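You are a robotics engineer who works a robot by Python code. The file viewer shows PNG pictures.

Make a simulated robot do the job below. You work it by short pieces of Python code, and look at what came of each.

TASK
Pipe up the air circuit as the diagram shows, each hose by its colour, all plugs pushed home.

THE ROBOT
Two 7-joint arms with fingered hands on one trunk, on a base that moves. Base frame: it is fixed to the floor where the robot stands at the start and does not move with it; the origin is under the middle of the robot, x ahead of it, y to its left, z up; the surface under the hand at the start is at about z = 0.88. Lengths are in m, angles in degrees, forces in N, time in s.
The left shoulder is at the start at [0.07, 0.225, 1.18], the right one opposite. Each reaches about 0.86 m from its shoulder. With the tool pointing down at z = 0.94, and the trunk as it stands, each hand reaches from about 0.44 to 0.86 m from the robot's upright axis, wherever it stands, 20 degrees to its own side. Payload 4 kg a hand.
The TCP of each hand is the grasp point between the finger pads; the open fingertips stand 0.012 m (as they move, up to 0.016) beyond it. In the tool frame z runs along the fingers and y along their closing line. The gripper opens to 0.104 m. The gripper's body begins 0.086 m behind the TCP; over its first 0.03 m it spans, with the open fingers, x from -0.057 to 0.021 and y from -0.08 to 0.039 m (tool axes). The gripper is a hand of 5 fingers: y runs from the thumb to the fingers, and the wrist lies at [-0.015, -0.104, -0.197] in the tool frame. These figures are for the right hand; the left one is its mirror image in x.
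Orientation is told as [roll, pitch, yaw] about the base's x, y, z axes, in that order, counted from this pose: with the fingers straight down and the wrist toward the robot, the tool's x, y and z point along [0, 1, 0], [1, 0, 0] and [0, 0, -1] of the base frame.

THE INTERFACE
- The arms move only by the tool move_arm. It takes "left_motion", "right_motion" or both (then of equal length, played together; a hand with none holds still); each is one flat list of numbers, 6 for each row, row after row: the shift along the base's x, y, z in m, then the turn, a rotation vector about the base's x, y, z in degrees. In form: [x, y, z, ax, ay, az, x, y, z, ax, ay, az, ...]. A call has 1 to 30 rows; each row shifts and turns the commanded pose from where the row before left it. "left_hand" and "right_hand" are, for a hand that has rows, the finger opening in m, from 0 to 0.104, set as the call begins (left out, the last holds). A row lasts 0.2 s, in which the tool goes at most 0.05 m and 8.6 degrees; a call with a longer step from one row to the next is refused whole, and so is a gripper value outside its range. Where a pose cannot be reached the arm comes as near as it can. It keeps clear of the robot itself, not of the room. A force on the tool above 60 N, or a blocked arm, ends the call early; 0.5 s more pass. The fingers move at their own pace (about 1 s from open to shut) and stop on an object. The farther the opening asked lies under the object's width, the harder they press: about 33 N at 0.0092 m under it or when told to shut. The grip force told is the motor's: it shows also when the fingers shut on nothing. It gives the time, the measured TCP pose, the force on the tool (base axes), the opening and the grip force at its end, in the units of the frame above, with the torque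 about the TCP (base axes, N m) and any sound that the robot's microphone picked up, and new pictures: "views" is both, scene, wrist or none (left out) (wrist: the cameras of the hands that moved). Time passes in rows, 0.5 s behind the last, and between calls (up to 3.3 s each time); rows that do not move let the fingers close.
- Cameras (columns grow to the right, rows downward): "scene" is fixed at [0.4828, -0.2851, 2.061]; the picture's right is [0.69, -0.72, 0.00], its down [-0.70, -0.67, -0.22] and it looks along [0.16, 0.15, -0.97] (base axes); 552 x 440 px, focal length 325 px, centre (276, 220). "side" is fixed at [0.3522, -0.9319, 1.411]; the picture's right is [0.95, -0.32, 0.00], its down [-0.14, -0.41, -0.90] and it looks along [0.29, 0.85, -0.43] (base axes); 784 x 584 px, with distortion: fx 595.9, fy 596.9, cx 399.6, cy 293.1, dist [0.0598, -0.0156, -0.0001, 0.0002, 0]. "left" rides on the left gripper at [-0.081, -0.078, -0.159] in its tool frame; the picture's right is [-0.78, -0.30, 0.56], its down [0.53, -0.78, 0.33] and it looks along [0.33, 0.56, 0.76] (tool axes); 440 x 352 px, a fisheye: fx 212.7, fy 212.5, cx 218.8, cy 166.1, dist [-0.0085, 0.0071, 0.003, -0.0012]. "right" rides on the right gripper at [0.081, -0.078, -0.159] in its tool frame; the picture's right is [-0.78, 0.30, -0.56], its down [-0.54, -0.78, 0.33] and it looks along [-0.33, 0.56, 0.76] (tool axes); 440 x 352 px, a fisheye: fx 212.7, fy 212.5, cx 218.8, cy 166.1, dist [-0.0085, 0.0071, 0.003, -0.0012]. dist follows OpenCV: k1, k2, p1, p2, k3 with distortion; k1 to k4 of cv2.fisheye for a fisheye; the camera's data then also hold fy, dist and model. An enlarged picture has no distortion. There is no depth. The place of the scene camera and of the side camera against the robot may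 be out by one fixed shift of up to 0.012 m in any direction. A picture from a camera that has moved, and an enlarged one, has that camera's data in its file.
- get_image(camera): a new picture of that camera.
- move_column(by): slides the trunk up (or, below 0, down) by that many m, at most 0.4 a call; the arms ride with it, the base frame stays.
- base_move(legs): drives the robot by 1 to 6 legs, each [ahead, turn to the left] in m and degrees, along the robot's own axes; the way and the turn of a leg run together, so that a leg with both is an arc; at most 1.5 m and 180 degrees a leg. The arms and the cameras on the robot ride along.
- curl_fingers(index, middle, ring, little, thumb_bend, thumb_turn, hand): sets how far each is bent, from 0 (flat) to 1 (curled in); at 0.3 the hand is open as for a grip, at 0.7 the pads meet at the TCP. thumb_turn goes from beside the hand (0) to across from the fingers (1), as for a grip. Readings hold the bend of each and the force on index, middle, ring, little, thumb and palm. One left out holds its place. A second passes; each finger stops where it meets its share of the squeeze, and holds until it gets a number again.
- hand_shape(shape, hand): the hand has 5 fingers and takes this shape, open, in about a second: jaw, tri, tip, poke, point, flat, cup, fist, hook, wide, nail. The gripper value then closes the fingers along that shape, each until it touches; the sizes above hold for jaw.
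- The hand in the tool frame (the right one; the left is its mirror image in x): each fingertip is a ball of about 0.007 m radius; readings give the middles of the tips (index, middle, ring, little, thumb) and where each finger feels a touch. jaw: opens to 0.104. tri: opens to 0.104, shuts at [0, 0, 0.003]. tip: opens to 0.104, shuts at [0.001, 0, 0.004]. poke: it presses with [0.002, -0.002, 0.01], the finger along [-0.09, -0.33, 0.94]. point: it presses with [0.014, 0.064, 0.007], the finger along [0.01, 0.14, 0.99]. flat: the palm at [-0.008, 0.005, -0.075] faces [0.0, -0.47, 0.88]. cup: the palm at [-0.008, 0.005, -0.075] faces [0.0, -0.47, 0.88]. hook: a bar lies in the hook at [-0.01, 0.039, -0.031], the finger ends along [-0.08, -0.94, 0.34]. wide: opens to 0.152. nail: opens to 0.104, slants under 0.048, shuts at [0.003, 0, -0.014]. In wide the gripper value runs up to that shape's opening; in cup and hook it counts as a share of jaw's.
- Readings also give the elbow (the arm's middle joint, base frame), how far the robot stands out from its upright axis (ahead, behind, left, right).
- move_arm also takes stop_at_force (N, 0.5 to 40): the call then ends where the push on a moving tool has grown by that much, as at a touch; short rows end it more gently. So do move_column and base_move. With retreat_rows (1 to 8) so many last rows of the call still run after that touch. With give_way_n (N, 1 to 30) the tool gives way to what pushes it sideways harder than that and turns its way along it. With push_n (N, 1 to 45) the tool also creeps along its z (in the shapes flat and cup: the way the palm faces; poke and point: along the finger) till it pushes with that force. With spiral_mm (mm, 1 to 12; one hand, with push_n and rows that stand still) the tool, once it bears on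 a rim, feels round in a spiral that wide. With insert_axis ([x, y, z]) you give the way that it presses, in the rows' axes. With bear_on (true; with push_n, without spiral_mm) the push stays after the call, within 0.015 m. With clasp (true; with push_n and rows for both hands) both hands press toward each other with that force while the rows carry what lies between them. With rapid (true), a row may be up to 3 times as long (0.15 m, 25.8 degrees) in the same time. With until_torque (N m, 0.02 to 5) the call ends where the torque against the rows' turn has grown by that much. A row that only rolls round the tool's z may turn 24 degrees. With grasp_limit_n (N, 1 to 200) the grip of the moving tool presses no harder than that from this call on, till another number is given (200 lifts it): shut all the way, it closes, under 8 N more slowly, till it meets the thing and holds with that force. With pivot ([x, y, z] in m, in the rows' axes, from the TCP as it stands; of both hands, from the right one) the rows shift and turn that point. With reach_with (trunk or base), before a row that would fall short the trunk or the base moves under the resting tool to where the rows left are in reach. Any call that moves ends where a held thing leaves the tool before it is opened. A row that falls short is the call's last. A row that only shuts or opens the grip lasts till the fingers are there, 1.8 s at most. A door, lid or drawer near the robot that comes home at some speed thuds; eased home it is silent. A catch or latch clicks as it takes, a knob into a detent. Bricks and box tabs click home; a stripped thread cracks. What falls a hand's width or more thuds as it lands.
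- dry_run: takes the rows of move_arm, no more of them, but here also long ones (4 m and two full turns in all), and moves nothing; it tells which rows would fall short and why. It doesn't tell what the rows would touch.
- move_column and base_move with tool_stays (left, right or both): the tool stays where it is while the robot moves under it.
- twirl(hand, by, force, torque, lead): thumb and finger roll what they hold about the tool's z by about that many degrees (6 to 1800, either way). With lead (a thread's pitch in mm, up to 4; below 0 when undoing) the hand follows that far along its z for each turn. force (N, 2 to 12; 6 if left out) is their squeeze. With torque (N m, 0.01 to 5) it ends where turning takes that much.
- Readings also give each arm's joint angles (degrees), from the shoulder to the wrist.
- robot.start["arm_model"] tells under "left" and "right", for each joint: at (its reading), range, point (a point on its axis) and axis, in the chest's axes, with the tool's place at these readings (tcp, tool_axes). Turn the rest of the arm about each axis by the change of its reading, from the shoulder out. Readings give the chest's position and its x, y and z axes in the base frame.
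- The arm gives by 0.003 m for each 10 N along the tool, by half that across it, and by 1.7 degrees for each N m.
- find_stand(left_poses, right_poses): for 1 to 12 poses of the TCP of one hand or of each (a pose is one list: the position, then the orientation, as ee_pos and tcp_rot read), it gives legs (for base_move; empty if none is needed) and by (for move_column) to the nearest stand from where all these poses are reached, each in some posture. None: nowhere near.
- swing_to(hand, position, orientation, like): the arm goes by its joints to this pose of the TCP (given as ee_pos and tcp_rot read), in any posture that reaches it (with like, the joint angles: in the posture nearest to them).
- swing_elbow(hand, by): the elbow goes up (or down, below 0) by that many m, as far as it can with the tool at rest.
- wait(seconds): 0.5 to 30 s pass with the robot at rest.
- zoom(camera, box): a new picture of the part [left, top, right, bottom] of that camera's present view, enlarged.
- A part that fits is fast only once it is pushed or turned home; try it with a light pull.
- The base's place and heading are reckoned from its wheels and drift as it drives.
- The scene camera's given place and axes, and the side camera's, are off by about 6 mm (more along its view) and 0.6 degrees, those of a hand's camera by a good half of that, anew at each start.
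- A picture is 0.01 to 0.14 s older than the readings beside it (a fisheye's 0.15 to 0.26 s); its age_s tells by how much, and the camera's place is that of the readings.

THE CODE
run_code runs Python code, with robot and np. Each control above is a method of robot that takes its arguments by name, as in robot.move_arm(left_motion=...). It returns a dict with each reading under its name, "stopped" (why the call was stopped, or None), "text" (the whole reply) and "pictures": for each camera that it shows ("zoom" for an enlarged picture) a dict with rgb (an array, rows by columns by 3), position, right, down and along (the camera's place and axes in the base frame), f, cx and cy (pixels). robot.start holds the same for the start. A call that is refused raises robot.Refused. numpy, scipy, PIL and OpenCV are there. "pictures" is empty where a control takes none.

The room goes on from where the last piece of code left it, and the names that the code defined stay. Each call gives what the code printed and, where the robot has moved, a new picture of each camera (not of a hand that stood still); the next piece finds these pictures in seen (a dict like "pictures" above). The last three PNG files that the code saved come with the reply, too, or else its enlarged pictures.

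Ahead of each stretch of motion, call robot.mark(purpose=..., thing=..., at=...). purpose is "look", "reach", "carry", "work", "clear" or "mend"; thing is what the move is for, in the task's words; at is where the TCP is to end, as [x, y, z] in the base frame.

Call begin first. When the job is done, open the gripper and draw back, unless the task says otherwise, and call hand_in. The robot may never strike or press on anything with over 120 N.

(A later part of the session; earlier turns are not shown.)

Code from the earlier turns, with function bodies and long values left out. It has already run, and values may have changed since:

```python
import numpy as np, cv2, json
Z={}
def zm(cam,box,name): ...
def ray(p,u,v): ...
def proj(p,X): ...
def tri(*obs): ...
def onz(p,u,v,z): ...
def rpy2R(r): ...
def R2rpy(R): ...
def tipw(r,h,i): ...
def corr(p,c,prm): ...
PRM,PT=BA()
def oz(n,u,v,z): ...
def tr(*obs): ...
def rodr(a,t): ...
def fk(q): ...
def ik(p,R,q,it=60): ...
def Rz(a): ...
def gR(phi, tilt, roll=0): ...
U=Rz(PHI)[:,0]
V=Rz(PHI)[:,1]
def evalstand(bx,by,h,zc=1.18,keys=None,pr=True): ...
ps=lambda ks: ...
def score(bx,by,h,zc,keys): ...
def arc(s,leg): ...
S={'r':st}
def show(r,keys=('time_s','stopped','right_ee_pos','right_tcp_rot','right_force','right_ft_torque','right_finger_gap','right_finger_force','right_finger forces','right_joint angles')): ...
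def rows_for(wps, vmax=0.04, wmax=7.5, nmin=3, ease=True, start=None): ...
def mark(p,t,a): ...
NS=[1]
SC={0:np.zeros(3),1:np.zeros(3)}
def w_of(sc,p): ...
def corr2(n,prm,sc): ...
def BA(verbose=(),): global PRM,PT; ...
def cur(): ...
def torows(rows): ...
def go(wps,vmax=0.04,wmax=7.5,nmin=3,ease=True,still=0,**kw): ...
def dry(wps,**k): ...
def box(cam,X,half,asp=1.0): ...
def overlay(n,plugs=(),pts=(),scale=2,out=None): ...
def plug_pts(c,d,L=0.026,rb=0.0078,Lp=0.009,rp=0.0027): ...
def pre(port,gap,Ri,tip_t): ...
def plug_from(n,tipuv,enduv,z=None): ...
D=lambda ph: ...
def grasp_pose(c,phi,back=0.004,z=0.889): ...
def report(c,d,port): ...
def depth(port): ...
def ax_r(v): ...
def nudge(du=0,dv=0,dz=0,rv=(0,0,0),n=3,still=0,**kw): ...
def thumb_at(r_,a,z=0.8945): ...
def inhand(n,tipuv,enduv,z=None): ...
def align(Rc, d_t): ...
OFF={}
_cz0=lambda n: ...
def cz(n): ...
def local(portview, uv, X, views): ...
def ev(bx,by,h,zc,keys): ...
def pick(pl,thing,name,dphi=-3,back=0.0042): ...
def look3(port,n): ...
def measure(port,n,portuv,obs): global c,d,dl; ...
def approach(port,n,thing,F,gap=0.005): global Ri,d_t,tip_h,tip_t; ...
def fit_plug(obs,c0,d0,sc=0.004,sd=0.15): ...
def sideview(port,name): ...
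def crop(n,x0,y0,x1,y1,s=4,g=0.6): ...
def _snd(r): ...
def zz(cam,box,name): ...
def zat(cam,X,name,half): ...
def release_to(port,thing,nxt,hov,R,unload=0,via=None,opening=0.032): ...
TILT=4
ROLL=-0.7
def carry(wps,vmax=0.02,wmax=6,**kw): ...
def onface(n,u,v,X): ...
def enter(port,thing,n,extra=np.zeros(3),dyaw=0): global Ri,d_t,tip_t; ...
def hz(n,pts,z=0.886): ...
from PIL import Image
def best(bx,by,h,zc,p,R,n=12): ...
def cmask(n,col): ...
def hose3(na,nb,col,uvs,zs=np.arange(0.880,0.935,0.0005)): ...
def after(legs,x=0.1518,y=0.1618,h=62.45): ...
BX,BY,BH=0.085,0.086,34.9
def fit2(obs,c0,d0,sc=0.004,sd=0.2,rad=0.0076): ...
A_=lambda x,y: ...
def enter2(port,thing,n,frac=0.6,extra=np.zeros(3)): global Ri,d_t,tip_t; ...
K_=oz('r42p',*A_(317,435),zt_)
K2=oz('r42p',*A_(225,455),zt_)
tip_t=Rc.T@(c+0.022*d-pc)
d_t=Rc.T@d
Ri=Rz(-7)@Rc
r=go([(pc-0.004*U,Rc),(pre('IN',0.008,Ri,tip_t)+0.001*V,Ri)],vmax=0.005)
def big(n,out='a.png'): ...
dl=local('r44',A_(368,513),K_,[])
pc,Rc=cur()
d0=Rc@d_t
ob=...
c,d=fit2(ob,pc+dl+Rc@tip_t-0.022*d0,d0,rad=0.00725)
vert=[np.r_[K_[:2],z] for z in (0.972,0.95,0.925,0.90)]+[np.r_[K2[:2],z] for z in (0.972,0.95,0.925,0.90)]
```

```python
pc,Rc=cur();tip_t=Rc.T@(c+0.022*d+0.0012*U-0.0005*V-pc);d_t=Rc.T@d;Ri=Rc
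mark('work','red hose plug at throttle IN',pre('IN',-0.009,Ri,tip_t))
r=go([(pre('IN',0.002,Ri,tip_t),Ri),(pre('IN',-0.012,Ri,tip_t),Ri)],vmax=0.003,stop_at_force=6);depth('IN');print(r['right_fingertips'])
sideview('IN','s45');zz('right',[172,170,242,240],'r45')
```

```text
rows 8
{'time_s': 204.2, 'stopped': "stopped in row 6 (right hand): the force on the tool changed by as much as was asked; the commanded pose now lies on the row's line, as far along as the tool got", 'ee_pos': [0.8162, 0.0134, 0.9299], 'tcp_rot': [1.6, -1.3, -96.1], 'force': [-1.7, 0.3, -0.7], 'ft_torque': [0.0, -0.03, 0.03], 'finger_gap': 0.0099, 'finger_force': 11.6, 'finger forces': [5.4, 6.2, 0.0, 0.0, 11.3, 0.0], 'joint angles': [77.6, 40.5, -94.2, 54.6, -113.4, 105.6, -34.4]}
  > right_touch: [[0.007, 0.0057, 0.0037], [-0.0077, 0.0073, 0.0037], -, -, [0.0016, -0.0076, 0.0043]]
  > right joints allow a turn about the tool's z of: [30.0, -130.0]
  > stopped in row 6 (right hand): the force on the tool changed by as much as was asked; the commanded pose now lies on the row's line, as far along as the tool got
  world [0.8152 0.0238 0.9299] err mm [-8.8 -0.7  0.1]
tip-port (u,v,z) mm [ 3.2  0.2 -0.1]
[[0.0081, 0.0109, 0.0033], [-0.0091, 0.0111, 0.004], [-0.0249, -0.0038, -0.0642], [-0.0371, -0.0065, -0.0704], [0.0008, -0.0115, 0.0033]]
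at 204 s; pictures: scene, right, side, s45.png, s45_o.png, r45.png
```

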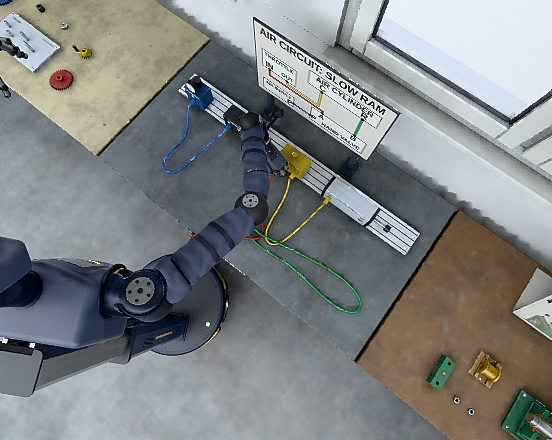

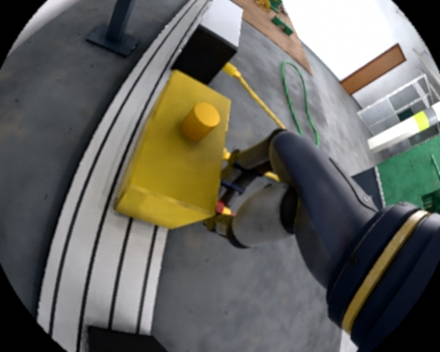

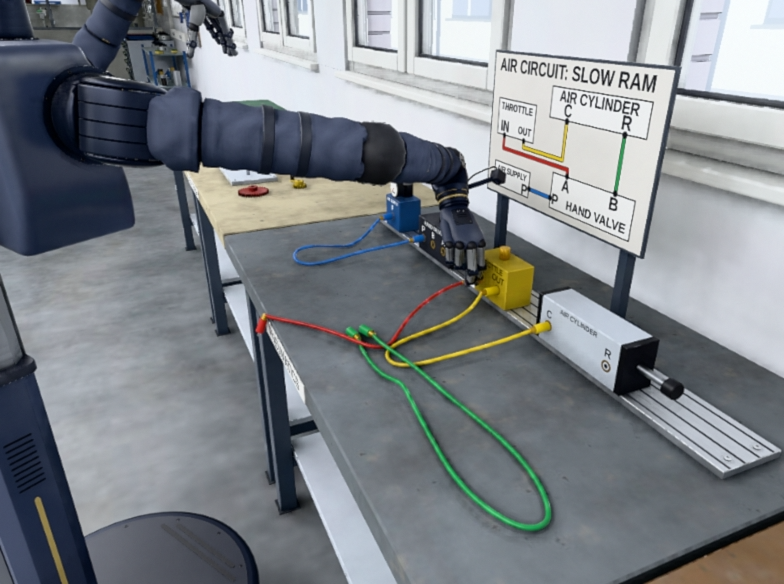

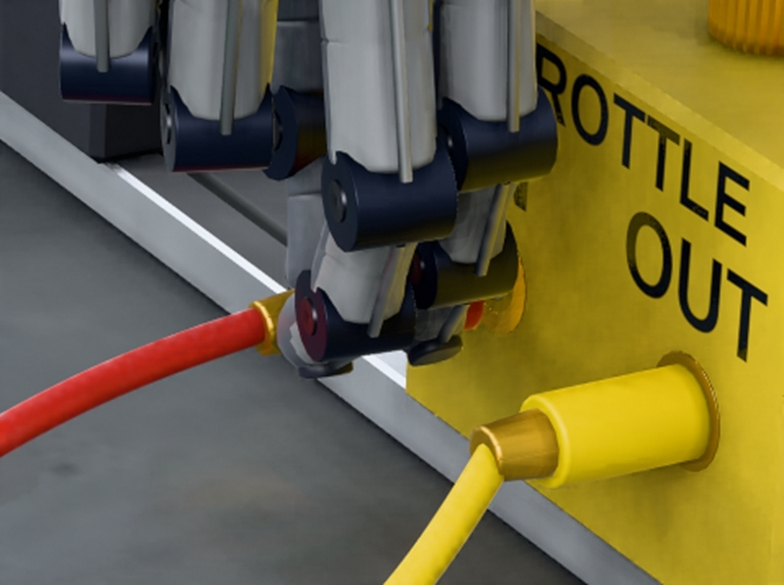

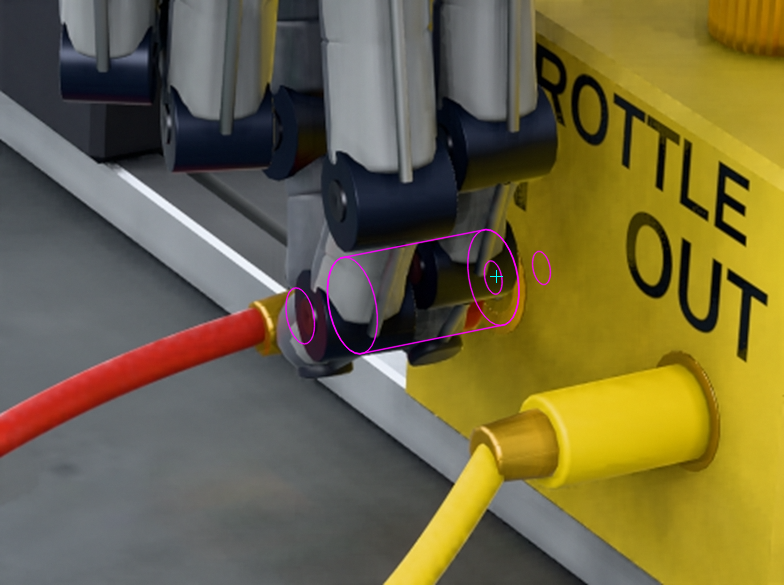

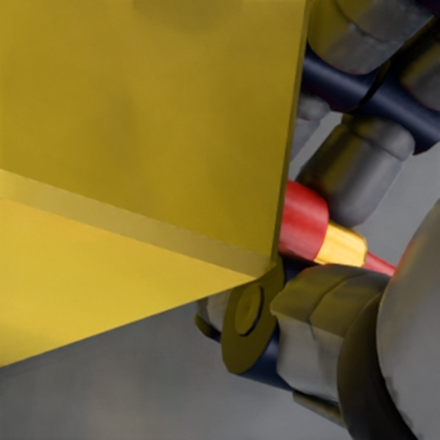

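```python
r=nudge(du=14,dv=-1,n=6,still=2,grasp_limit_n=20);print(r['right_fingertips'],cur()[0])
sideview('IN','s46');zz('right',[172,170,242,240],'r46')
```

```text
{'time_s': 205.9, 'stopped': None, 'ee_pos': [0.8225, 0.0124, 0.9309], 'tcp_rot': [1.1, -1.6, -96.3], 'force': [-15.5, -2.2, -0.3], 'ft_torque': [-0.03, 0.07, -0.1], 'finger_gap': 0.0087, 'finger_force': 19.4, 'finger forces': [8.2, 19.2, 0.0, 0.1, 17.9, 0.1], 'joint angles': [77.7, 38.4, -94.5, 49.3, -113.5, 105.0, -37.5]}
  > right_mean force: [-15.34, -1.79, 0.24]
  > right_touch: [[0.0056, 0.0068, 0.0039], [-0.0059, 0.0087, 0.004], -, -, [-0.0006, -0.0065, 0.0038]]
  > right joints allow a turn about the tool's z of: [20.0, -130.0]
  > heard: snap
[[0.0076, 0.0115, 0.0027], [-0.0073, 0.0115, 0.0051], [-0.0249, -0.0038, -0.0642], [-0.0371, -0.0065, -0.0704], [-0.0011, -0.0108, 0.0027]] [0.8215 0.0228 0.9309]
at 206 s; pictures: scene, right, side, s46.png, s46_o.png, r46.png
```

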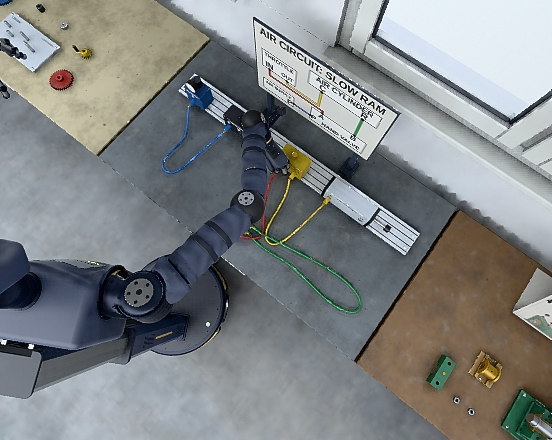

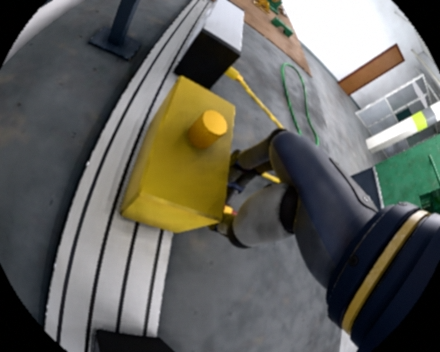

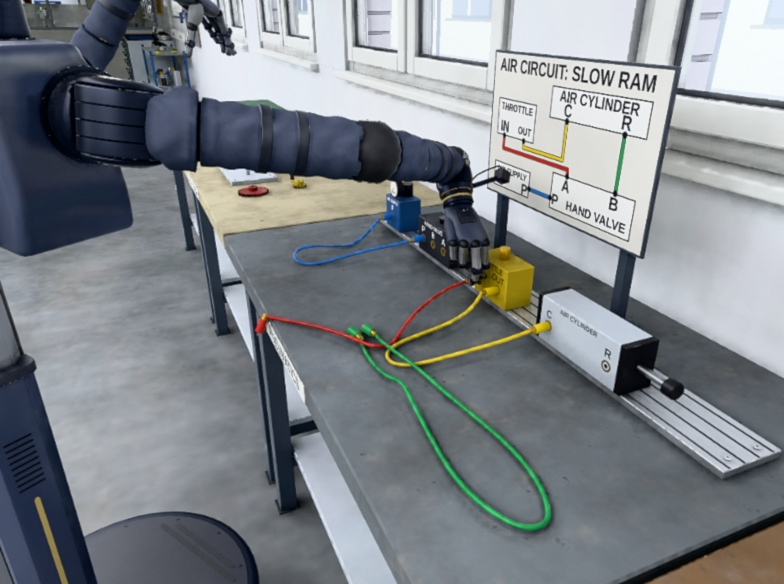

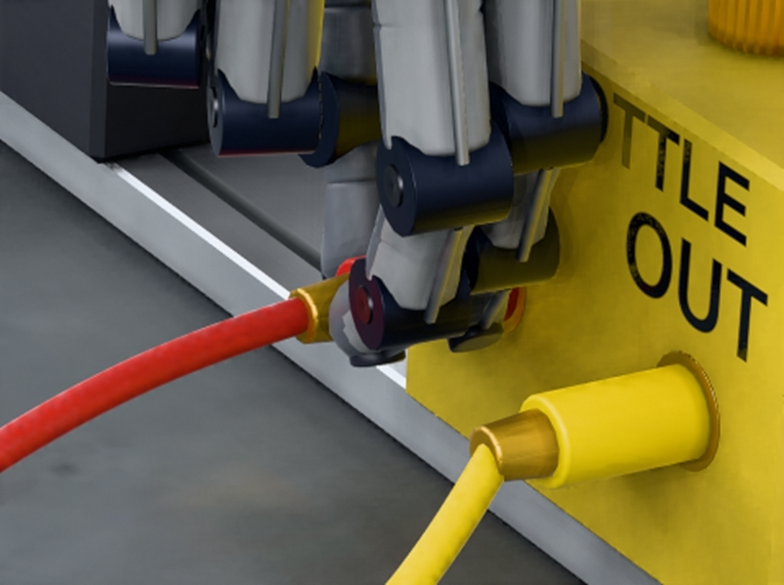

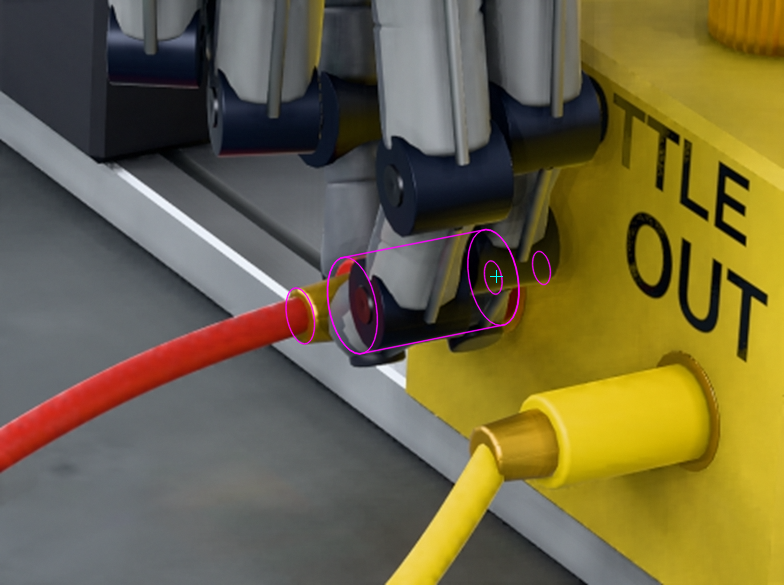

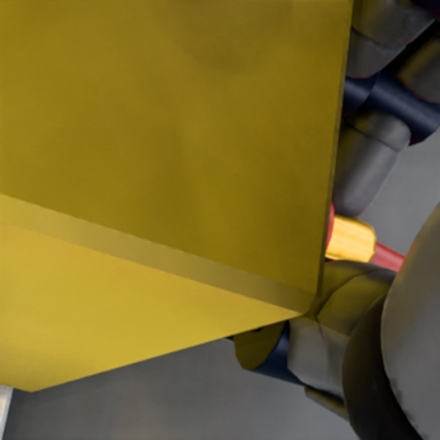

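```python
zz('side',[240,295,300,345],'e1');zz('side',[325,305,415,375],'e2');zat('left',np.array([0.48,0.05,0.88]),'e3',35)
```

```text
Traceback (most recent call last):
  File "code135", line 1, in <module>
    zz('side',[240,295,300,345],'e1');zz('side',[325,305,415,375],'e2');zat('left',np.array([0.48,0.05,0.88]),'e3',35)
                                                                        ~~~^^^^^^^^^^^^^^^^^^^^^^^^^^^^^^^^^^^^^^^^^^^
  File "code71", line 14, in zat
    return zz(cam,[max(0,u-hw),max(0,v-half),min(W_,u+hw),min(H_,v+half)],name)
  File "code71", line 7, in zz
    r=_snd(robot.zoom(camera=cam,box=[int(round(b)) for b in box]));p=r['pictures']['zoom'];Z[name]=p;CAM[name]=cam;STAND[name]=NS[0]
           ~~~~~~~~~~^^^^^^^^^^^^^^^^^^^^^^^^^^^^^^^^^^^^^^^^^^^^^
Refused: 454 is not a number from 0 to 440
at 206 s; pictures: e1.png, e2.png
```

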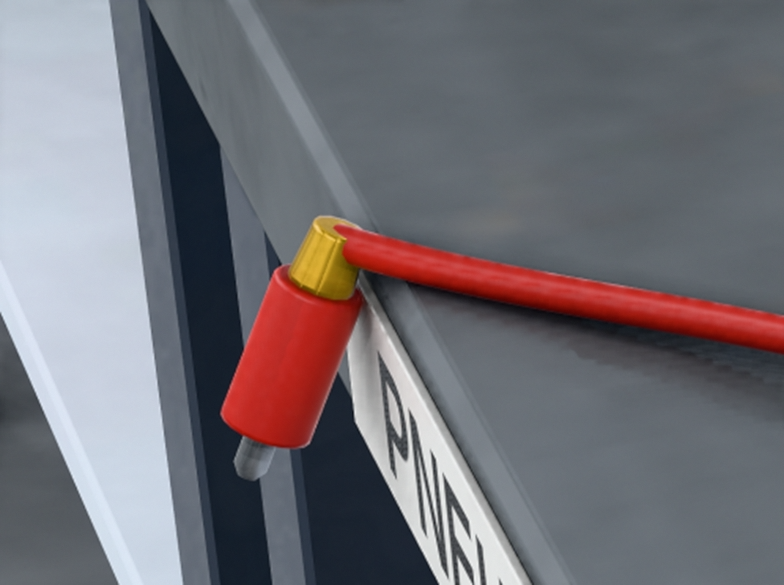

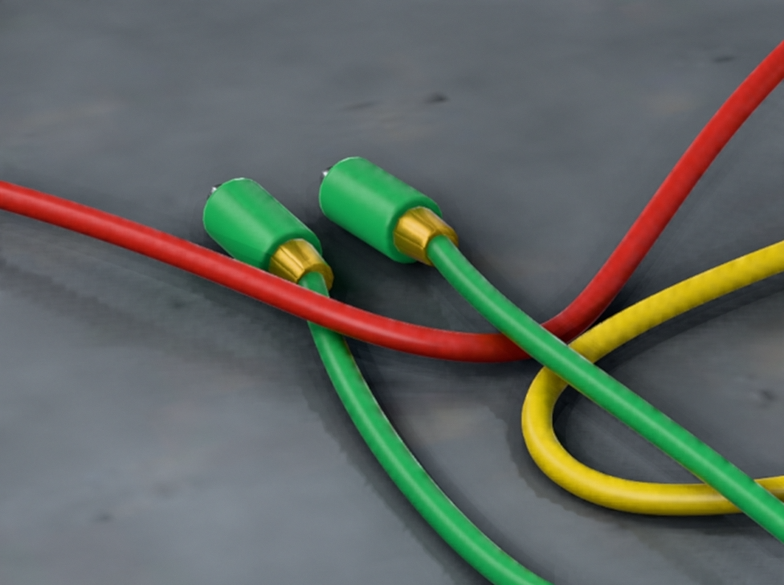

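```python
zat('scene',np.array([0.56,-0.02,0.89]),'e4',16)
g1=plug_from('e2',(325,174),(442,248));g2=plug_from('e2',(214,190),(315,283))
for uv in [(20,200),(150,245),(310,305),(450,347),(540,340),(600,290)]:print(oz('e2',*uv,0.888))
print(oz('e1',340,238,0.886),oz('e1',560,300,0.883),oz('e1',780,335,0.885))
```

```text
plug [ 0.5931 -0.0383  0.8882] phi 110.4 len 0.0418
plug [ 0.5665 -0.0406  0.8882] phi 102.3 len 0.0466
[ 0.5216 -0.0086  0.888 ]
[ 0.5432 -0.0366  0.888 ]
[ 0.5683 -0.0717  0.888 ]
[ 0.5906 -0.0972  0.888 ]
[ 0.6085 -0.1005  0.888 ]
[ 0.6263 -0.0852  0.888 ]
[0.4276 0.0833 0.886 ] [0.4582 0.0564 0.883 ] [0.4884 0.0298 0.885 ]
at 206 s; pictures: e4.png
```

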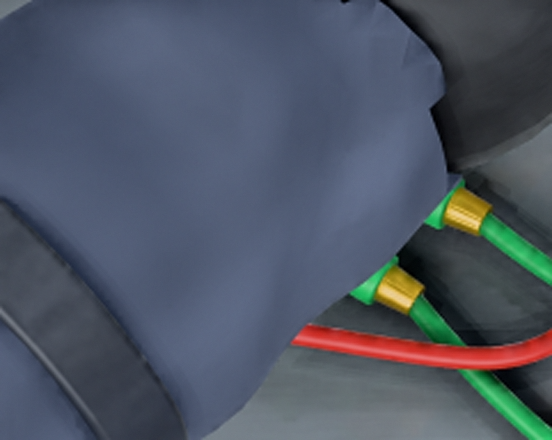

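```python
def ikw(p,R,zc,q0):
    q,err,m,pts=ik(Rz(-BH)@(p-np.array([BX,BY,zc])),Rz(-BH)@R,q0)
    return round(err*1e3,1),round(m),q.round(0).tolist(),(Rz(BH)@pts[3]+[BX,BY,zc]).round(2).tolist()
q0=[45,47,-73,119,-160,91,-80]
for zc in (1.27,1.33,1.38,1.43):
    print(zc)
    print(' g1',ikw(*grasp_pose(g1[0],104),zc,q0))
    print(' g2',ikw(*grasp_pose(g2[0],99),zc,q0))
    print(' hose',ikw(*grasp_pose(np.array([0.475,0.04,0.888]),115),zc,q0))
    for k in 'RAB':print(' ',k,ikw(PT[k]-0.018*U,gR(3,4),zc,[77,40,-94,55,-113,105,-34]))
```

```text
1.27
 g1 (np.float64(60.5), 1, [44.0, 95.0, -92.0, 133.0, -163.0, 47.0, -77.0], [0.45, -0.33, 1.28])
 g2 (np.float64(89.1), 1, [36.0, 95.0, -89.0, 138.0, -163.0, 56.0, -68.0], [0.46, -0.33, 1.28])
 hose (np.float64(147.4), 1, [14.0, 81.0, -71.0, 143.0, -163.0, 71.0, -79.0], [0.48, -0.31, 1.2])
  R (np.float64(0.0), 40, [69.0, 73.0, -93.0, 51.0, -119.0, 75.0, -68.0], [0.54, -0.25, 1.23])
  A (np.float64(0.0), 17, [81.0, 16.0, -107.0, 32.0, -104.0, 98.0, -38.0], [0.57, 0.07, 1.21])
  B (np.float64(16.0), 1, [77.0, -3.0, -104.0, 3.0, -109.0, 96.0, -51.0], [0.51, 0.15, 1.19])
1.33
 g1 (np.float64(114.2), 1, [6.0, 87.0, -61.0, 125.0, -163.0, 47.0, -70.0], [0.47, -0.32, 1.3])
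 g2 (np.float64(135.9), 1, [9.0, 87.0, -67.0, 131.0, -163.0, 56.0, -64.0], [0.47, -0.32, 1.29])
 hose (np.float64(179.0), 1, [4.0, 74.0, -66.0, 141.0, -163.0, 68.0, -81.0], [0.46, -0.31, 1.22])
  R (np.float64(0.0), 39, [62.0, 67.0, -93.0, 41.0, -115.0, 67.0, -68.0], [0.55, -0.23, 1.26])
  A (np.float64(1.2), 5, [72.0, 4.0, -102.0, 7.0, -111.0, 91.0, -48.0], [0.53, 0.12, 1.22])
  B (np.float64(21.7), 1, [72.0, -2.0, -102.0, 3.0, -111.0, 92.0, -47.0], [0.51, 0.14, 1.22])
1.38
 g1 (np.float64(113.2), 1, [-27.0, 71.0, -24.0, 117.0, -163.0, 45.0, -86.0], [0.42, -0.33, 1.27])
 g2 (np.float64(160.1), 1, [-2.0, 79.0, -58.0, 123.0, -163.0, 55.0, -66.0], [0.46, -0.32, 1.3])
 hose (np.float64(205.7), 1, [6.0, 69.0, -72.0, 133.0, -163.0, 65.0, -79.0], [0.46, -0.29, 1.25])
  R (np.float64(0.0), 25, [56.0, 58.0, -94.0, 27.0, -110.0, 60.0, -71.0], [0.55, -0.19, 1.27])
  A (np.float64(21.2), 21, [69.0, 11.0, -103.0, 23.0, -111.0, 89.0, -38.0], [0.55, 0.08, 1.26])
  B (np.float64(39.5), 21, [70.0, 8.0, -102.0, 23.0, -112.0, 90.0, -35.0], [0.54, 0.1, 1.26])
1.43
 g1 (np.float64(60.2), 1, [-32.0, 40.0, -2.0, 107.0, -163.0, 40.0, -128.0], [0.3, -0.3, 1.21])
 g2 (np.float64(181.9), 1, [-3.0, 71.0, -58.0, 115.0, -163.0, 53.0, -66.0], [0.45, -0.31, 1.31])
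 hose (np.float64(228.7), 1, [12.0, 64.0, -81.0, 125.0, -163.0, 63.0, -74.0], [0.47, -0.27, 1.27])
  R (np.float64(19.2), 19, [52.0, 53.0, -107.0, 21.0, -97.0, 53.0, -69.0], [0.55, -0.17, 1.3])
  A (np.float64(40.4), 19, [65.0, 11.0, -101.0, 21.0, -113.0, 85.0, -37.0], [0.54, 0.08, 1.29])
  B (np.float64(58.7), 20, [65.0, 8.0, -101.0, 22.0, -114.0, 87.0, -34.0], [0.53, 0.09, 1.29])
at 206 s; pictures: none, as the robot has not moved
```

```python
qf=[45,80,-85,128,20,-40,85]
for zc in (1.21,1.27,1.33,1.39):
    print(zc)
    print(' g1',ikw(*grasp_pose(g1[0],105),zc,qf))
    print(' g2',ikw(*grasp_pose(g2[0],99),zc,qf))
    print(' hose',ikw(*grasp_pose(np.array([0.485,0.033,0.888]),130),zc,qf))
    print(' r2',ikw(*grasp_pose(np.array([0.6,0.12,0.888]),115),zc,qf))
    for k in 'RAB':print(' ',k,ikw(PT[k]-0.018*U,gR(3,4),zc,[77,40,-94,55,67,-105,146]))
print(S['r']['text'].split('trunk travel')[1][:250])
```

```text
1.21
 g1 (np.float64(0.0), 5, [38.0, 104.0, -78.0, 139.0, 19.0, -46.0, 95.0], [0.43, -0.34, 1.26])
 g2 (np.float64(13.8), 1, [36.0, 104.0, -79.0, 143.0, 13.0, -54.0, 105.0], [0.43, -0.34, 1.26])
 hose (np.float64(89.6), 1, [32.0, 99.0, -78.0, 143.0, 8.0, -47.0, 85.0], [0.45, -0.34, 1.24])
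 r2 (np.float64(0.0), 12, [48.0, 73.0, -72.0, 132.0, 29.0, -68.0, 81.0], [0.52, -0.26, 1.14])
  R (np.float64(0.0), 31, [70.0, 77.0, -81.0, 57.0, 55.0, -84.0, 108.0], [0.52, -0.27, 1.18])
  A (np.float64(0.0), 9, [85.0, 20.0, -99.0, 40.0, 70.0, -106.0, 142.0], [0.58, 0.04, 1.18])
  B (np.float64(0.0), 9, [82.0, 6.0, -89.0, 19.0, 58.0, -106.0, 134.0], [0.55, 0.12, 1.16])
1.27
 g1 (np.float64(0.0), 12, [29.0, 96.0, -78.0, 132.0, 5.0, -46.0, 105.0], [0.46, -0.33, 1.28])
 g2 (np.float64(0.0), 7, [26.0, 95.0, -79.0, 137.0, 1.0, -55.0, 113.0], [0.46, -0.33, 1.28])
 hose (np.float64(0.5), 1, [22.0, 89.0, -78.0, 143.0, -5.0, -48.0, 91.0], [0.47, -0.32, 1.25])
 r2 (np.float64(0.0), 18, [39.0, 69.0, -73.0, 126.0, 20.0, -63.0, 84.0], [0.52, -0.25, 1.17])
  R (np.float64(0.0), 38, [61.0, 73.0, -80.0, 51.0, 57.0, -77.0, 110.0], [0.53, -0.26, 1.22])
  A (np.float64(0.0), 12, [76.0, 16.0, -91.0, 32.0, 60.0, -103.0, 140.0], [0.57, 0.06, 1.19])
  B (np.float64(13.9), 1, [77.0, -3.0, -85.0, 3.0, 52.0, -97.0, 129.0], [0.51, 0.15, 1.2])
1.33
 g1 (np.float64(0.0), 20, [20.0, 87.0, -76.0, 124.0, -4.0, -45.0, 111.0], [0.47, -0.32, 1.3])
 g2 (np.float64(0.0), 16, [16.0, 86.0, -76.0, 128.0, -7.0, -54.0, 118.0], [0.47, -0.32, 1.29])
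 hose (np.float64(0.0), 11, [15.0, 81.0, -77.0, 133.0, -13.0, -46.0, 94.0], [0.47, -0.31, 1.26])
 r2 (np.float64(0.0), 26, [32.0, 64.0, -73.0, 118.0, 11.0, -58.0, 86.0], [0.51, -0.24, 1.2])
  R (np.float64(0.0), 39, [54.0, 67.0, -78.0, 41.0, 57.0, -70.0, 111.0], [0.54, -0.23, 1.25])
  A (np.float64(1.3), 5, [70.0, 4.0, -81.0, 7.0, 49.0, -92.0, 131.0], [0.53, 0.12, 1.22])
  B (np.float64(22.3), 1, [72.0, -2.0, -89.0, 3.0, 56.0, -92.0, 132.0], [0.51, 0.14, 1.23])
1.39
 g1 (np.float64(0.0), 30, [11.0, 79.0, -71.0, 114.0, -11.0, -43.0, 114.0], [0.47, -0.31, 1.31])
 g2 (np.float64(0.0), 26, [8.0, 78.0, -71.0, 118.0, -13.0, -52.0, 119.0], [0.47, -0.31, 1.3])
 hose (np.float64(0.0), 21, [9.0, 73.0, -75.0, 123.0, -20.0, -43.0, 97.0], [0.47, -0.3, 1.28])
 r2 (np.float64(0.0), 35, [26.0, 59.0, -72.0, 109.0, 4.0, -52.0, 88.0], [0.5, -0.23, 1.22])
  R (np.float64(0.0), 20, [50.0, 55.0, -77.0, 22.0, 59.0, -61.0, 106.0], [0.55, -0.18, 1.26])
  A (np.float64(25.0), 20, [66.0, 11.0, -88.0, 22.0, 54.0, -90.0, 141.0], [0.54, 0.08, 1.26])
  B (np.float64(43.4), 21, [67.0, 8.0, -91.0, 23.0, 57.0, -91.0, 144.0], [0.53, 0.09, 1.26])
 left (down, up): [-0.76, 0.18]
robot x, y, heading: [0.0861, 0.0792, 34.8]
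stands out: [0.687, 0.27, 0.489, 0.51]
chest position: [0.0833, 0.075, 1.2646]
chest axes: [[0.8241, 0.5664, 0.0022], [-0.5664, 0.8241, -0.0012], [-0.0025, -0.0003, 1.0]]
hea
at 206 s; pictures: none, as the robot has not moved
```

```python
zc=1.33
pc,Rc=cur()
pA=pc-0.05*U+[0,0,0.10]
qa=ik(Rz(-BH)@(pA-[BX,BY,zc]),Rz(-BH)@Rc,S['r']['right_joint angles'])[0]
pB,RB=grasp_pose(g1[0],105);pB=pB+[0,0,0.075]
qb=ik(Rz(-BH)@(pB-[BX,BY,zc]),Rz(-BH)@RB,qf)[0]
print(qa.round(0),qb.round(0))
for s in np.linspace(0,1,11):
    p,R,pts,_=fk(qa+(qb-qa)*s);W=lambda x:(Rz(BH)@x+[BX,BY,zc]).round(3)
    print(round(s,1),'tcp',W(p),'cam',W(p+R@[0.081,-0.078,-0.159]),'wrist',W(pts[5]),'elbow',W(pts[3]))
```

```text
[  93.   47. -115.   73.  -97.  104.  -24.] [ 31.  98. -78. 134.   8. -46. 103.]
0.0 tcp [0.772 0.018 1.031] cam [0.858 0.091 1.189] wrist [0.765 0.129 1.225] elbow [ 0.598 -0.109  1.334]
0.1 tcp [0.725 0.055 0.968] cam [0.826 0.059 1.135] wrist [0.743 0.103 1.186] elbow [ 0.591 -0.137  1.311]
0.2 tcp [0.678 0.093 0.936] cam [0.781 0.023 1.086] wrist [0.718 0.076 1.155] elbow [ 0.581 -0.167  1.292]
0.3 tcp [0.642 0.124 0.929] cam [ 0.723 -0.008  1.048] wrist [0.692 0.048 1.133] elbow [ 0.567 -0.196  1.279]
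0.4 tcp [0.622 0.143 0.936] cam [ 0.657 -0.028  1.024] wrist [0.664 0.02  1.119] elbow [ 0.551 -0.225  1.273]
0.5 tcp [0.617 0.146 0.949] cam [ 0.591 -0.034  1.019] wrist [ 0.636 -0.006  1.112] elbow [ 0.533 -0.252  1.272]
0.6 tcp [0.62  0.134 0.961] cam [ 0.536 -0.027  1.032] wrist [ 0.607 -0.031  1.111] elbow [ 0.514 -0.276  1.278]
0.7 tcp [0.625 0.107 0.967] cam [ 0.501 -0.013  1.057] wrist [ 0.579 -0.053  1.117] elbow [ 0.496 -0.297  1.289]
0.8 tcp [0.626 0.066 0.967] cam [0.486 0.002 1.086] wrist [ 0.552 -0.071  1.127] elbow [ 0.479 -0.314  1.306]
0.9 tcp [0.616 0.016 0.965] cam [0.488 0.009 1.111] wrist [ 0.525 -0.087  1.141] elbow [ 0.464 -0.327  1.328]
1.0 tcp [ 0.594 -0.042  0.964] cam [0.499 0.004 1.127] wrist [ 0.498 -0.097  1.158] elbow [ 0.452 -0.334  1.354]
at 206 s; pictures: none, as the robot has not moved
```

```python
def to_read(p,R):
    s=SC[NS[0]];q=np.array(p,float)
    for _ in range(5): q=q+(p-w_of(s,q))
    return q.tolist(),[float(x) for x in R2rpy(Rz(-np.degrees(s[2]))@R)]
pc,Rc=cur()
mark('clear','red hose plug at throttle IN',pA)
r=nudge(du=-7,n=2,right_hand=0.026)
pc,Rc=cur()
r=go([(pc-0.014*U+[0,0,0.02],Rc),(pc-0.05*U+[0,0,0.04],Rc)],vmax=0.025)
mark('reach','green hose plug',pB-[0,0,0.073])
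r=show(robot.move_column(by=0.065))
pp,rr=to_read(pB,RB)
r=show(robot.swing_to(hand='right',position=pp,orientation=rr,like=[25,92,-77,130,2,-46,107]));print(cur()[0],pB)
zat('side',PT['IN']-0.008*U,'zIN',14);zz('right',[130,160,240,270],'rw')
```

```text
{'time_s': 206.8, 'stopped': None, 'ee_pos': [0.8229, 0.012, 0.9305], 'tcp_rot': [1.7, -1.1, -96.3], 'force': [0.6, 0.7, 0.2], 'ft_torque': [-0.01, 0.02, 0.02], 'finger_gap': 0.0195, 'finger_force': 0.2, 'finger forces': [0.0, 0.0, 0.0, 0.0, 0.0, 0.1], 'joint angles': [77.8, 39.6, -94.3, 52.1, -113.5, 105.0, -35.8]}
  > right joints allow a turn about the tool's z of: [30.0, -130.0]
rows 5
{'time_s': 208.3, 'stopped': None, 'ee_pos': [0.7736, 0.0073, 0.9709], 'tcp_rot': [1.7, -1.1, -96.3], 'force': [0.0, -0.8, -0.2], 'ft_torque': [0.06, 0.05, -0.01], 'finger_gap': 0.0263, 'finger_force': 0.1, 'finger forces': [0.0, 0.0, 0.0, 0.0, 0.0, 0.0], 'joint angles': [87.4, 48.4, -103.3, 73.7, -104.2, 109.2, -24.1]}
  > right joints allow a turn about the tool's z of: [200.0, -140.0]
  world [0.7726 0.0176 0.9709] err mm [0.5 0.1 0.4]
{'time_s': 209.6, 'stopped': None, 'ee_pos': [0.774, 0.0072, 1.035], 'tcp_rot': [1.6, -1.1, -96.2], 'force': [-0.2, 0.6, 0.0], 'ft_torque': [0.0, 0.0, -0.01], 'finger_gap': 0.0263, 'finger_force': 0.0, 'finger forces': [0.1, 0.1, 0.0, 0.0, 0.0, 0.1], 'joint angles': [87.1, 48.3, -103.2, 73.5, -104.3, 109.1, -24.2]}
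{'time_s': 213.7, 'stopped': None, 'ee_pos': [0.5946, -0.0521, 0.9635], 'tcp_rot': [4.1, -0.6, 15.0], 'force': [0.1, 0.0, 0.7], 'ft_torque': [-0.02, 0.03, -0.01], 'finger_gap': 0.0263, 'finger_force': 0.1, 'finger forces': [0.0, 0.0, 0.0, 0.0, 0.1, 0.2], 'joint angles': [33.8, 96.8, -80.8, 133.8, 8.4, -45.9, 102.2]}
[ 0.5937 -0.0422  0.9635] [ 0.5941 -0.0422  0.964 ]
at 214 s; pictures: scene, right, left, side, zIN.png, rw.png
```

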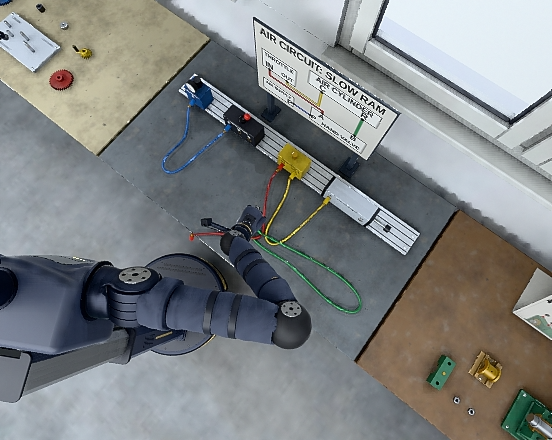

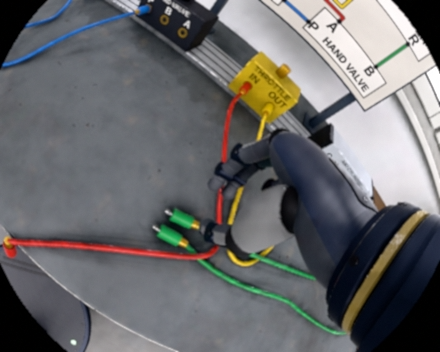

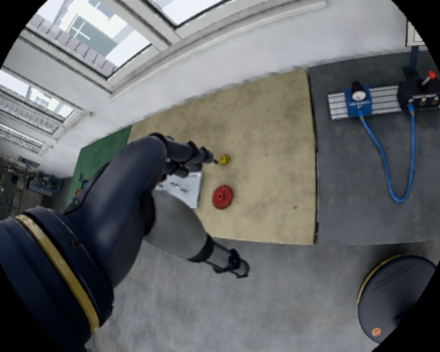

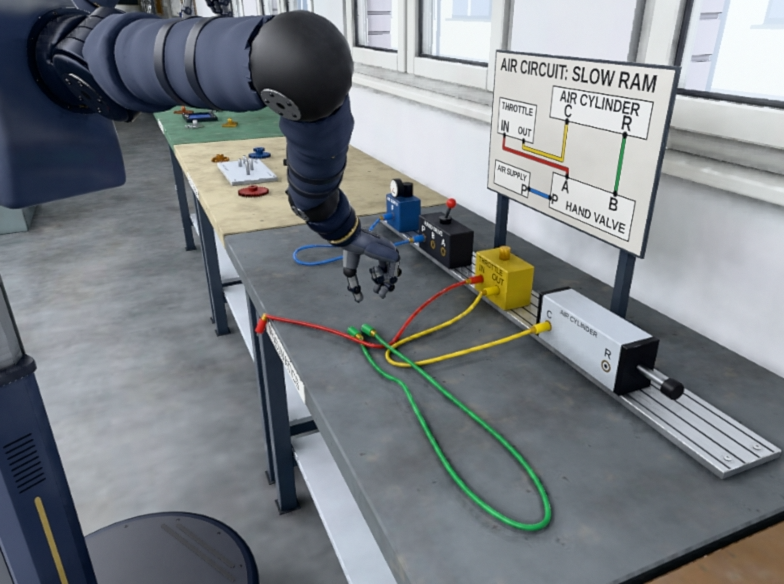

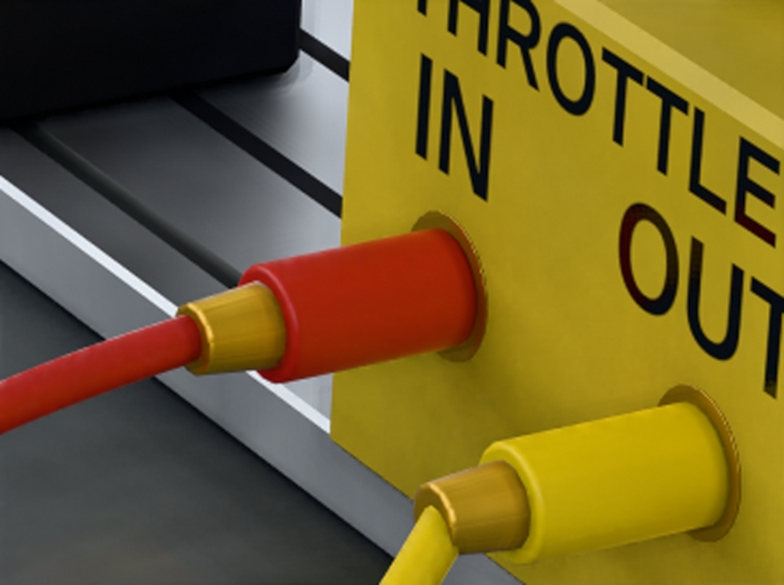

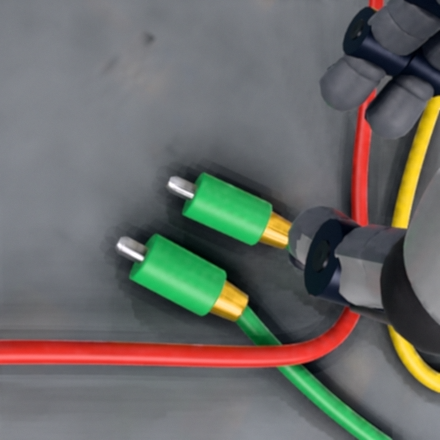

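```python
g1w=plug_from('rw',(169,183),(291,236));g2w=plug_from('rw',(118,244),(241,308))
print(tr(('rw',169,183),('e2',325,174)),tr(('rw',118,244),('e2',214,190)),tr(('rw',241,308),('e2',315,283)),tr(('rw',291,236),('e2',442,248)))
ph=g1w[1];n_=np.array([np.sin(np.radians(ph)),-np.cos(np.radians(ph)),0])
print('spacing',(g1w[0]-g2w[0])@n_)
p=np.r_[(g1w[0]-0.003*D(ph)+0.003*n_)[:2],0.8912];R=gR(ph-3,TILT,ROLL)
r=go([(p+[0,0,0.022],R)],vmax=0.02,right_hand=0.021)
zz('right',[152,160,242,250],'rw2');zat('side',p+[0,0,0.01],'sw2',24)
```

```text
plug [ 0.5907 -0.0378  0.8882] phi 108.7 len 0.0466
plug [ 0.5638 -0.0381  0.8882] phi 103.1 len 0.0447
(array([ 0.5854, -0.0162,  0.8863]), [1.3, 1.3]) (array([ 0.5605, -0.0168,  0.8871]), [1.4, 1.4]) (array([ 0.5709, -0.0608,  0.8862]), [1.4, 1.4]) (array([ 0.599 , -0.06  ,  0.8889]), [1.0, 1.0])
spacing 0.025574804239224223
rows 5
{'time_s': 215.1, 'stopped': None, 'ee_pos': [0.5952, -0.0502, 0.9141], 'tcp_rot': [3.7, -0.8, 15.5], 'force': [-0.3, 0.0, -0.1], 'ft_torque': [0.02, 0.04, 0.01], 'finger_gap': 0.0202, 'finger_force': 0.1, 'finger forces': [0.0, 0.0, 0.0, 0.1, 0.0, 0.0], 'joint angles': [30.8, 89.7, -83.8, 127.1, -0.3, -46.1, 107.5]}
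  > right joints allow a turn about the tool's z of: [110.0, -40.0]
  world [ 0.5943 -0.0403  0.9141] err mm [-0.2 -0.6  0.9]
at 215 s; pictures: scene, right, side, rw2.png, sw2.png
```

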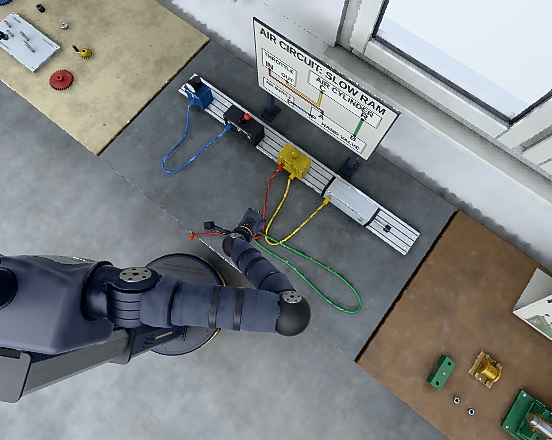

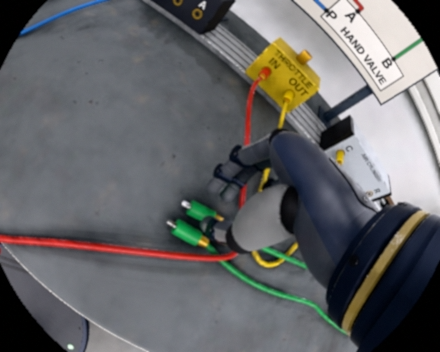

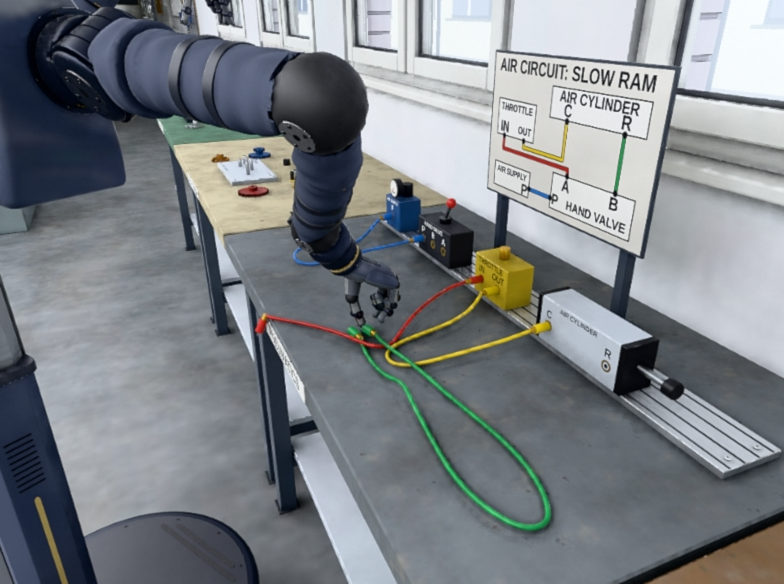

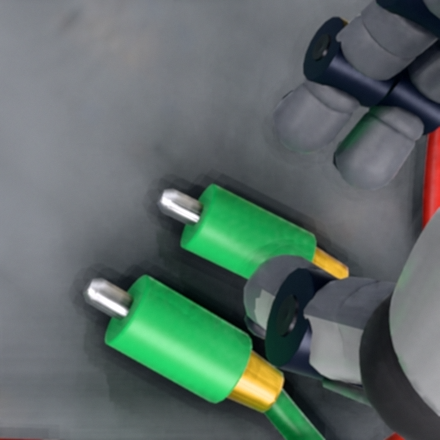

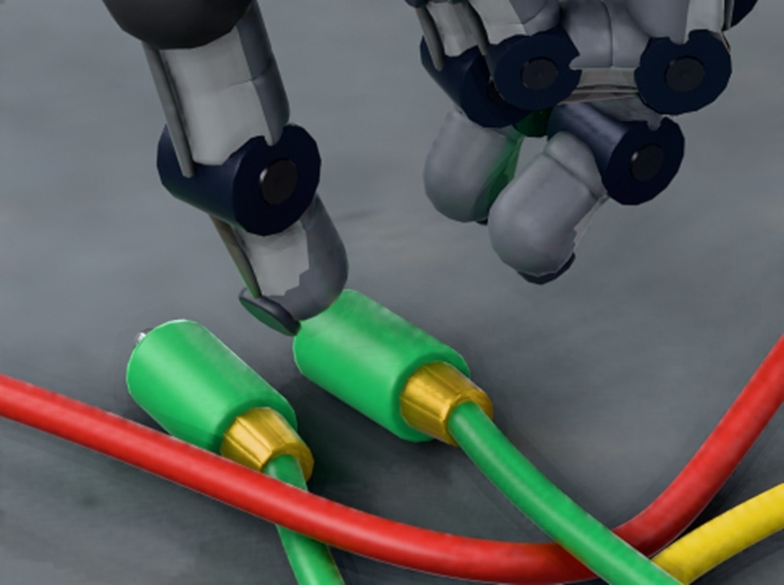

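```python
t_=oz('rw2',163,200,0.8875);f_=oz('rw2',197,216,0.8877);print(t_,f_,g1w[0]+0.022*D(ph),g1w[0]+0.013*D(ph))
corr_=((t_-g1w[0]-0.022*D(ph))+(f_-g1w[0]-0.013*D(ph)))/2*[1,1,0];print(corr_)
p=np.r_[(g1w[0]+corr_-0.0025*D(ph)+0.0022*n_)[:2],0.8905]
mark('reach','green hose plug',p)
r=go([(p+[0,0,0.010],R),(p,R)],vmax=0.006,stop_at_force=3.5);print(r['right_fingertips'])
zz('right',[162,165,242,245],'rw3');zat('side',p,'sw3',24)
```

```text
[ 0.5841 -0.0167  0.8875] [ 0.5867 -0.0246  0.8877] [ 0.5837 -0.0169  0.8882] [ 0.5865 -0.0255  0.8882]
[ 0.0003  0.0006 -0.    ]
rows 6
{'time_s': 217.2, 'stopped': "stopped in row 6 (right hand): the force on the tool changed by as much as was asked; the commanded pose now lies on the row's line, as far along as the tool got", 'ee_pos': [0.5955, -0.0483, 0.8923], 'tcp_rot': [4.1, -0.5, 15.5], 'force': [-0.2, 0.6, 0.5], 'ft_torque': [0.03, 0.01, 0.03], 'finger_gap': 0.0202, 'finger_force': 0.0, 'finger forces': [0.1, 0.7, 0.0, 0.1, 0.1, 0.0], 'joint angles': [29.3, 86.7, -84.5, 123.7, -3.1, -45.3, 109.8]}
  > right_touch: [-, [-0.0127, 0.0162, 0.012], -, -, -]
  > right joints allow a turn about the tool's z of: [110.0, -320.0]
  > stopped in row 6 (right hand): the force on the tool changed by as much as was asked; the commanded pose now lies on the row's line, as far along as the tool got
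  world [ 0.5946 -0.0384  0.8923] err mm [0.8 0.5 1.8]
[[0.0086, 0.0162, 0.0039], [-0.0092, 0.0181, 0.004], [-0.025, -0.0074, -0.0549], [-0.0362, -0.0075, -0.061], [-0.0002, -0.0178, 0.0025]]
at 217 s; pictures: scene, right, side, rw3.png, sw3.png
```

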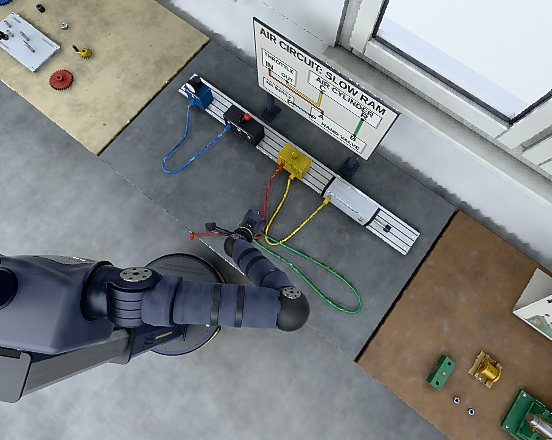

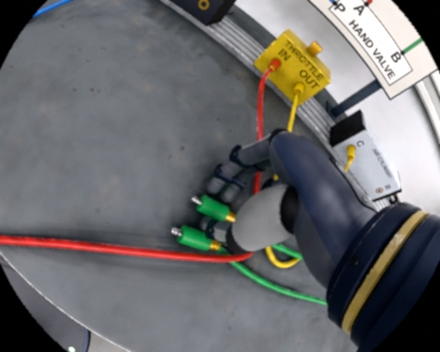

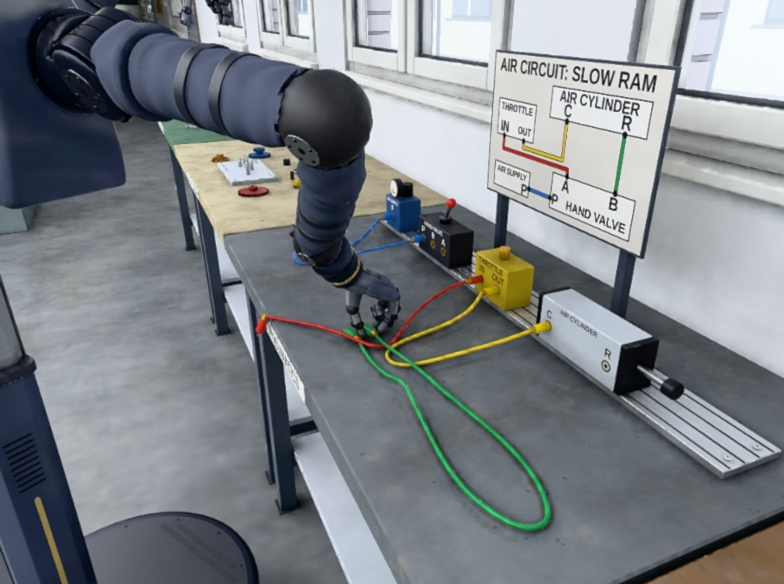

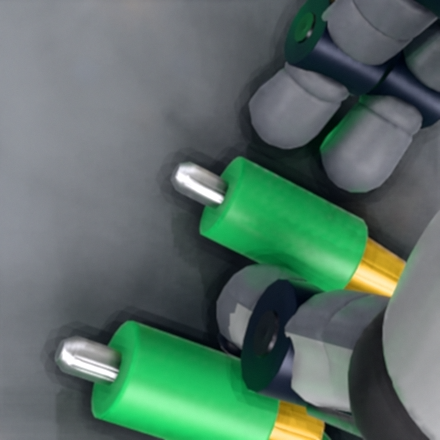

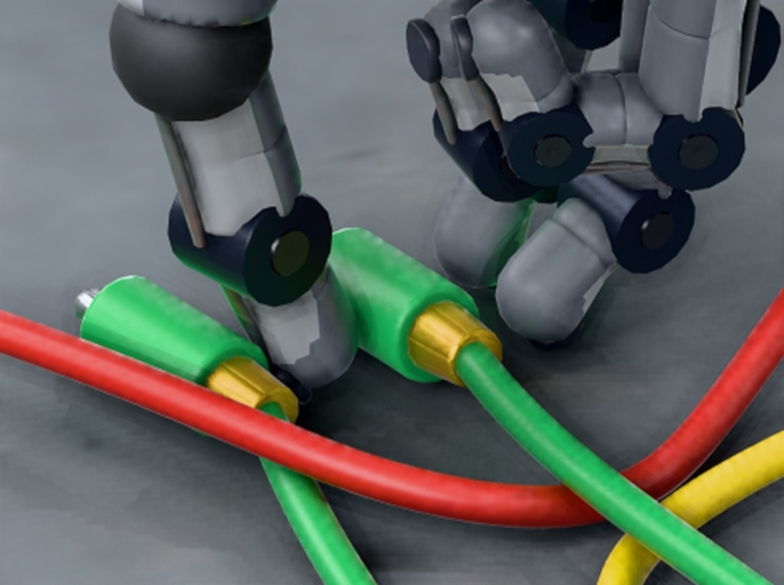

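```python
sh=-0.0025*D(ph)
r=show(robot.move_arm(right_motion=torows(list(sh)+[0,0,0])+[0.]*6*2,right_hand=0.0,grasp_limit_n=12));print(r['right_fingertips'],cur()[0])
zz('right',[172,170,242,240],'r50');zat('side',cur()[0],'s50',24);big('r50')
```

```text
{'time_s': 218.2, 'stopped': None, 'ee_pos': [0.5962, -0.0503, 0.8911], 'tcp_rot': [4.2, -0.7, 15.6], 'force': [0.0, -0.9, -0.6], 'ft_torque': [0.0, -0.01, 0.01], 'finger_gap': 0.0115, 'finger_force': 12.0, 'finger forces': [5.7, 4.8, 0.0, 0.0, 10.6, 0.0], 'joint angles': [29.1, 87.1, -84.6, 123.7, -3.5, -44.9, 110.2]}
  > right_mean force: [0.01, 0.32, 0.66]
  > right_touch: [[0.0089, 0.0091, 0.0042], [-0.0094, 0.0077, 0.0033], -, -, [0.0002, -0.0065, 0.0035]]
  > right joints allow a turn about the tool's z of: [110.0, -320.0]
[[0.0083, 0.0139, 0.0038], [-0.0083, 0.0127, 0.0024], [-0.0249, -0.0072, -0.0583], [-0.0363, -0.0085, -0.0644], [-0.0001, -0.0123, 0.0035]] [ 0.5953 -0.0404  0.8911]
at 218 s; pictures: scene, right, side, r50.png, s50.png, a.png
```

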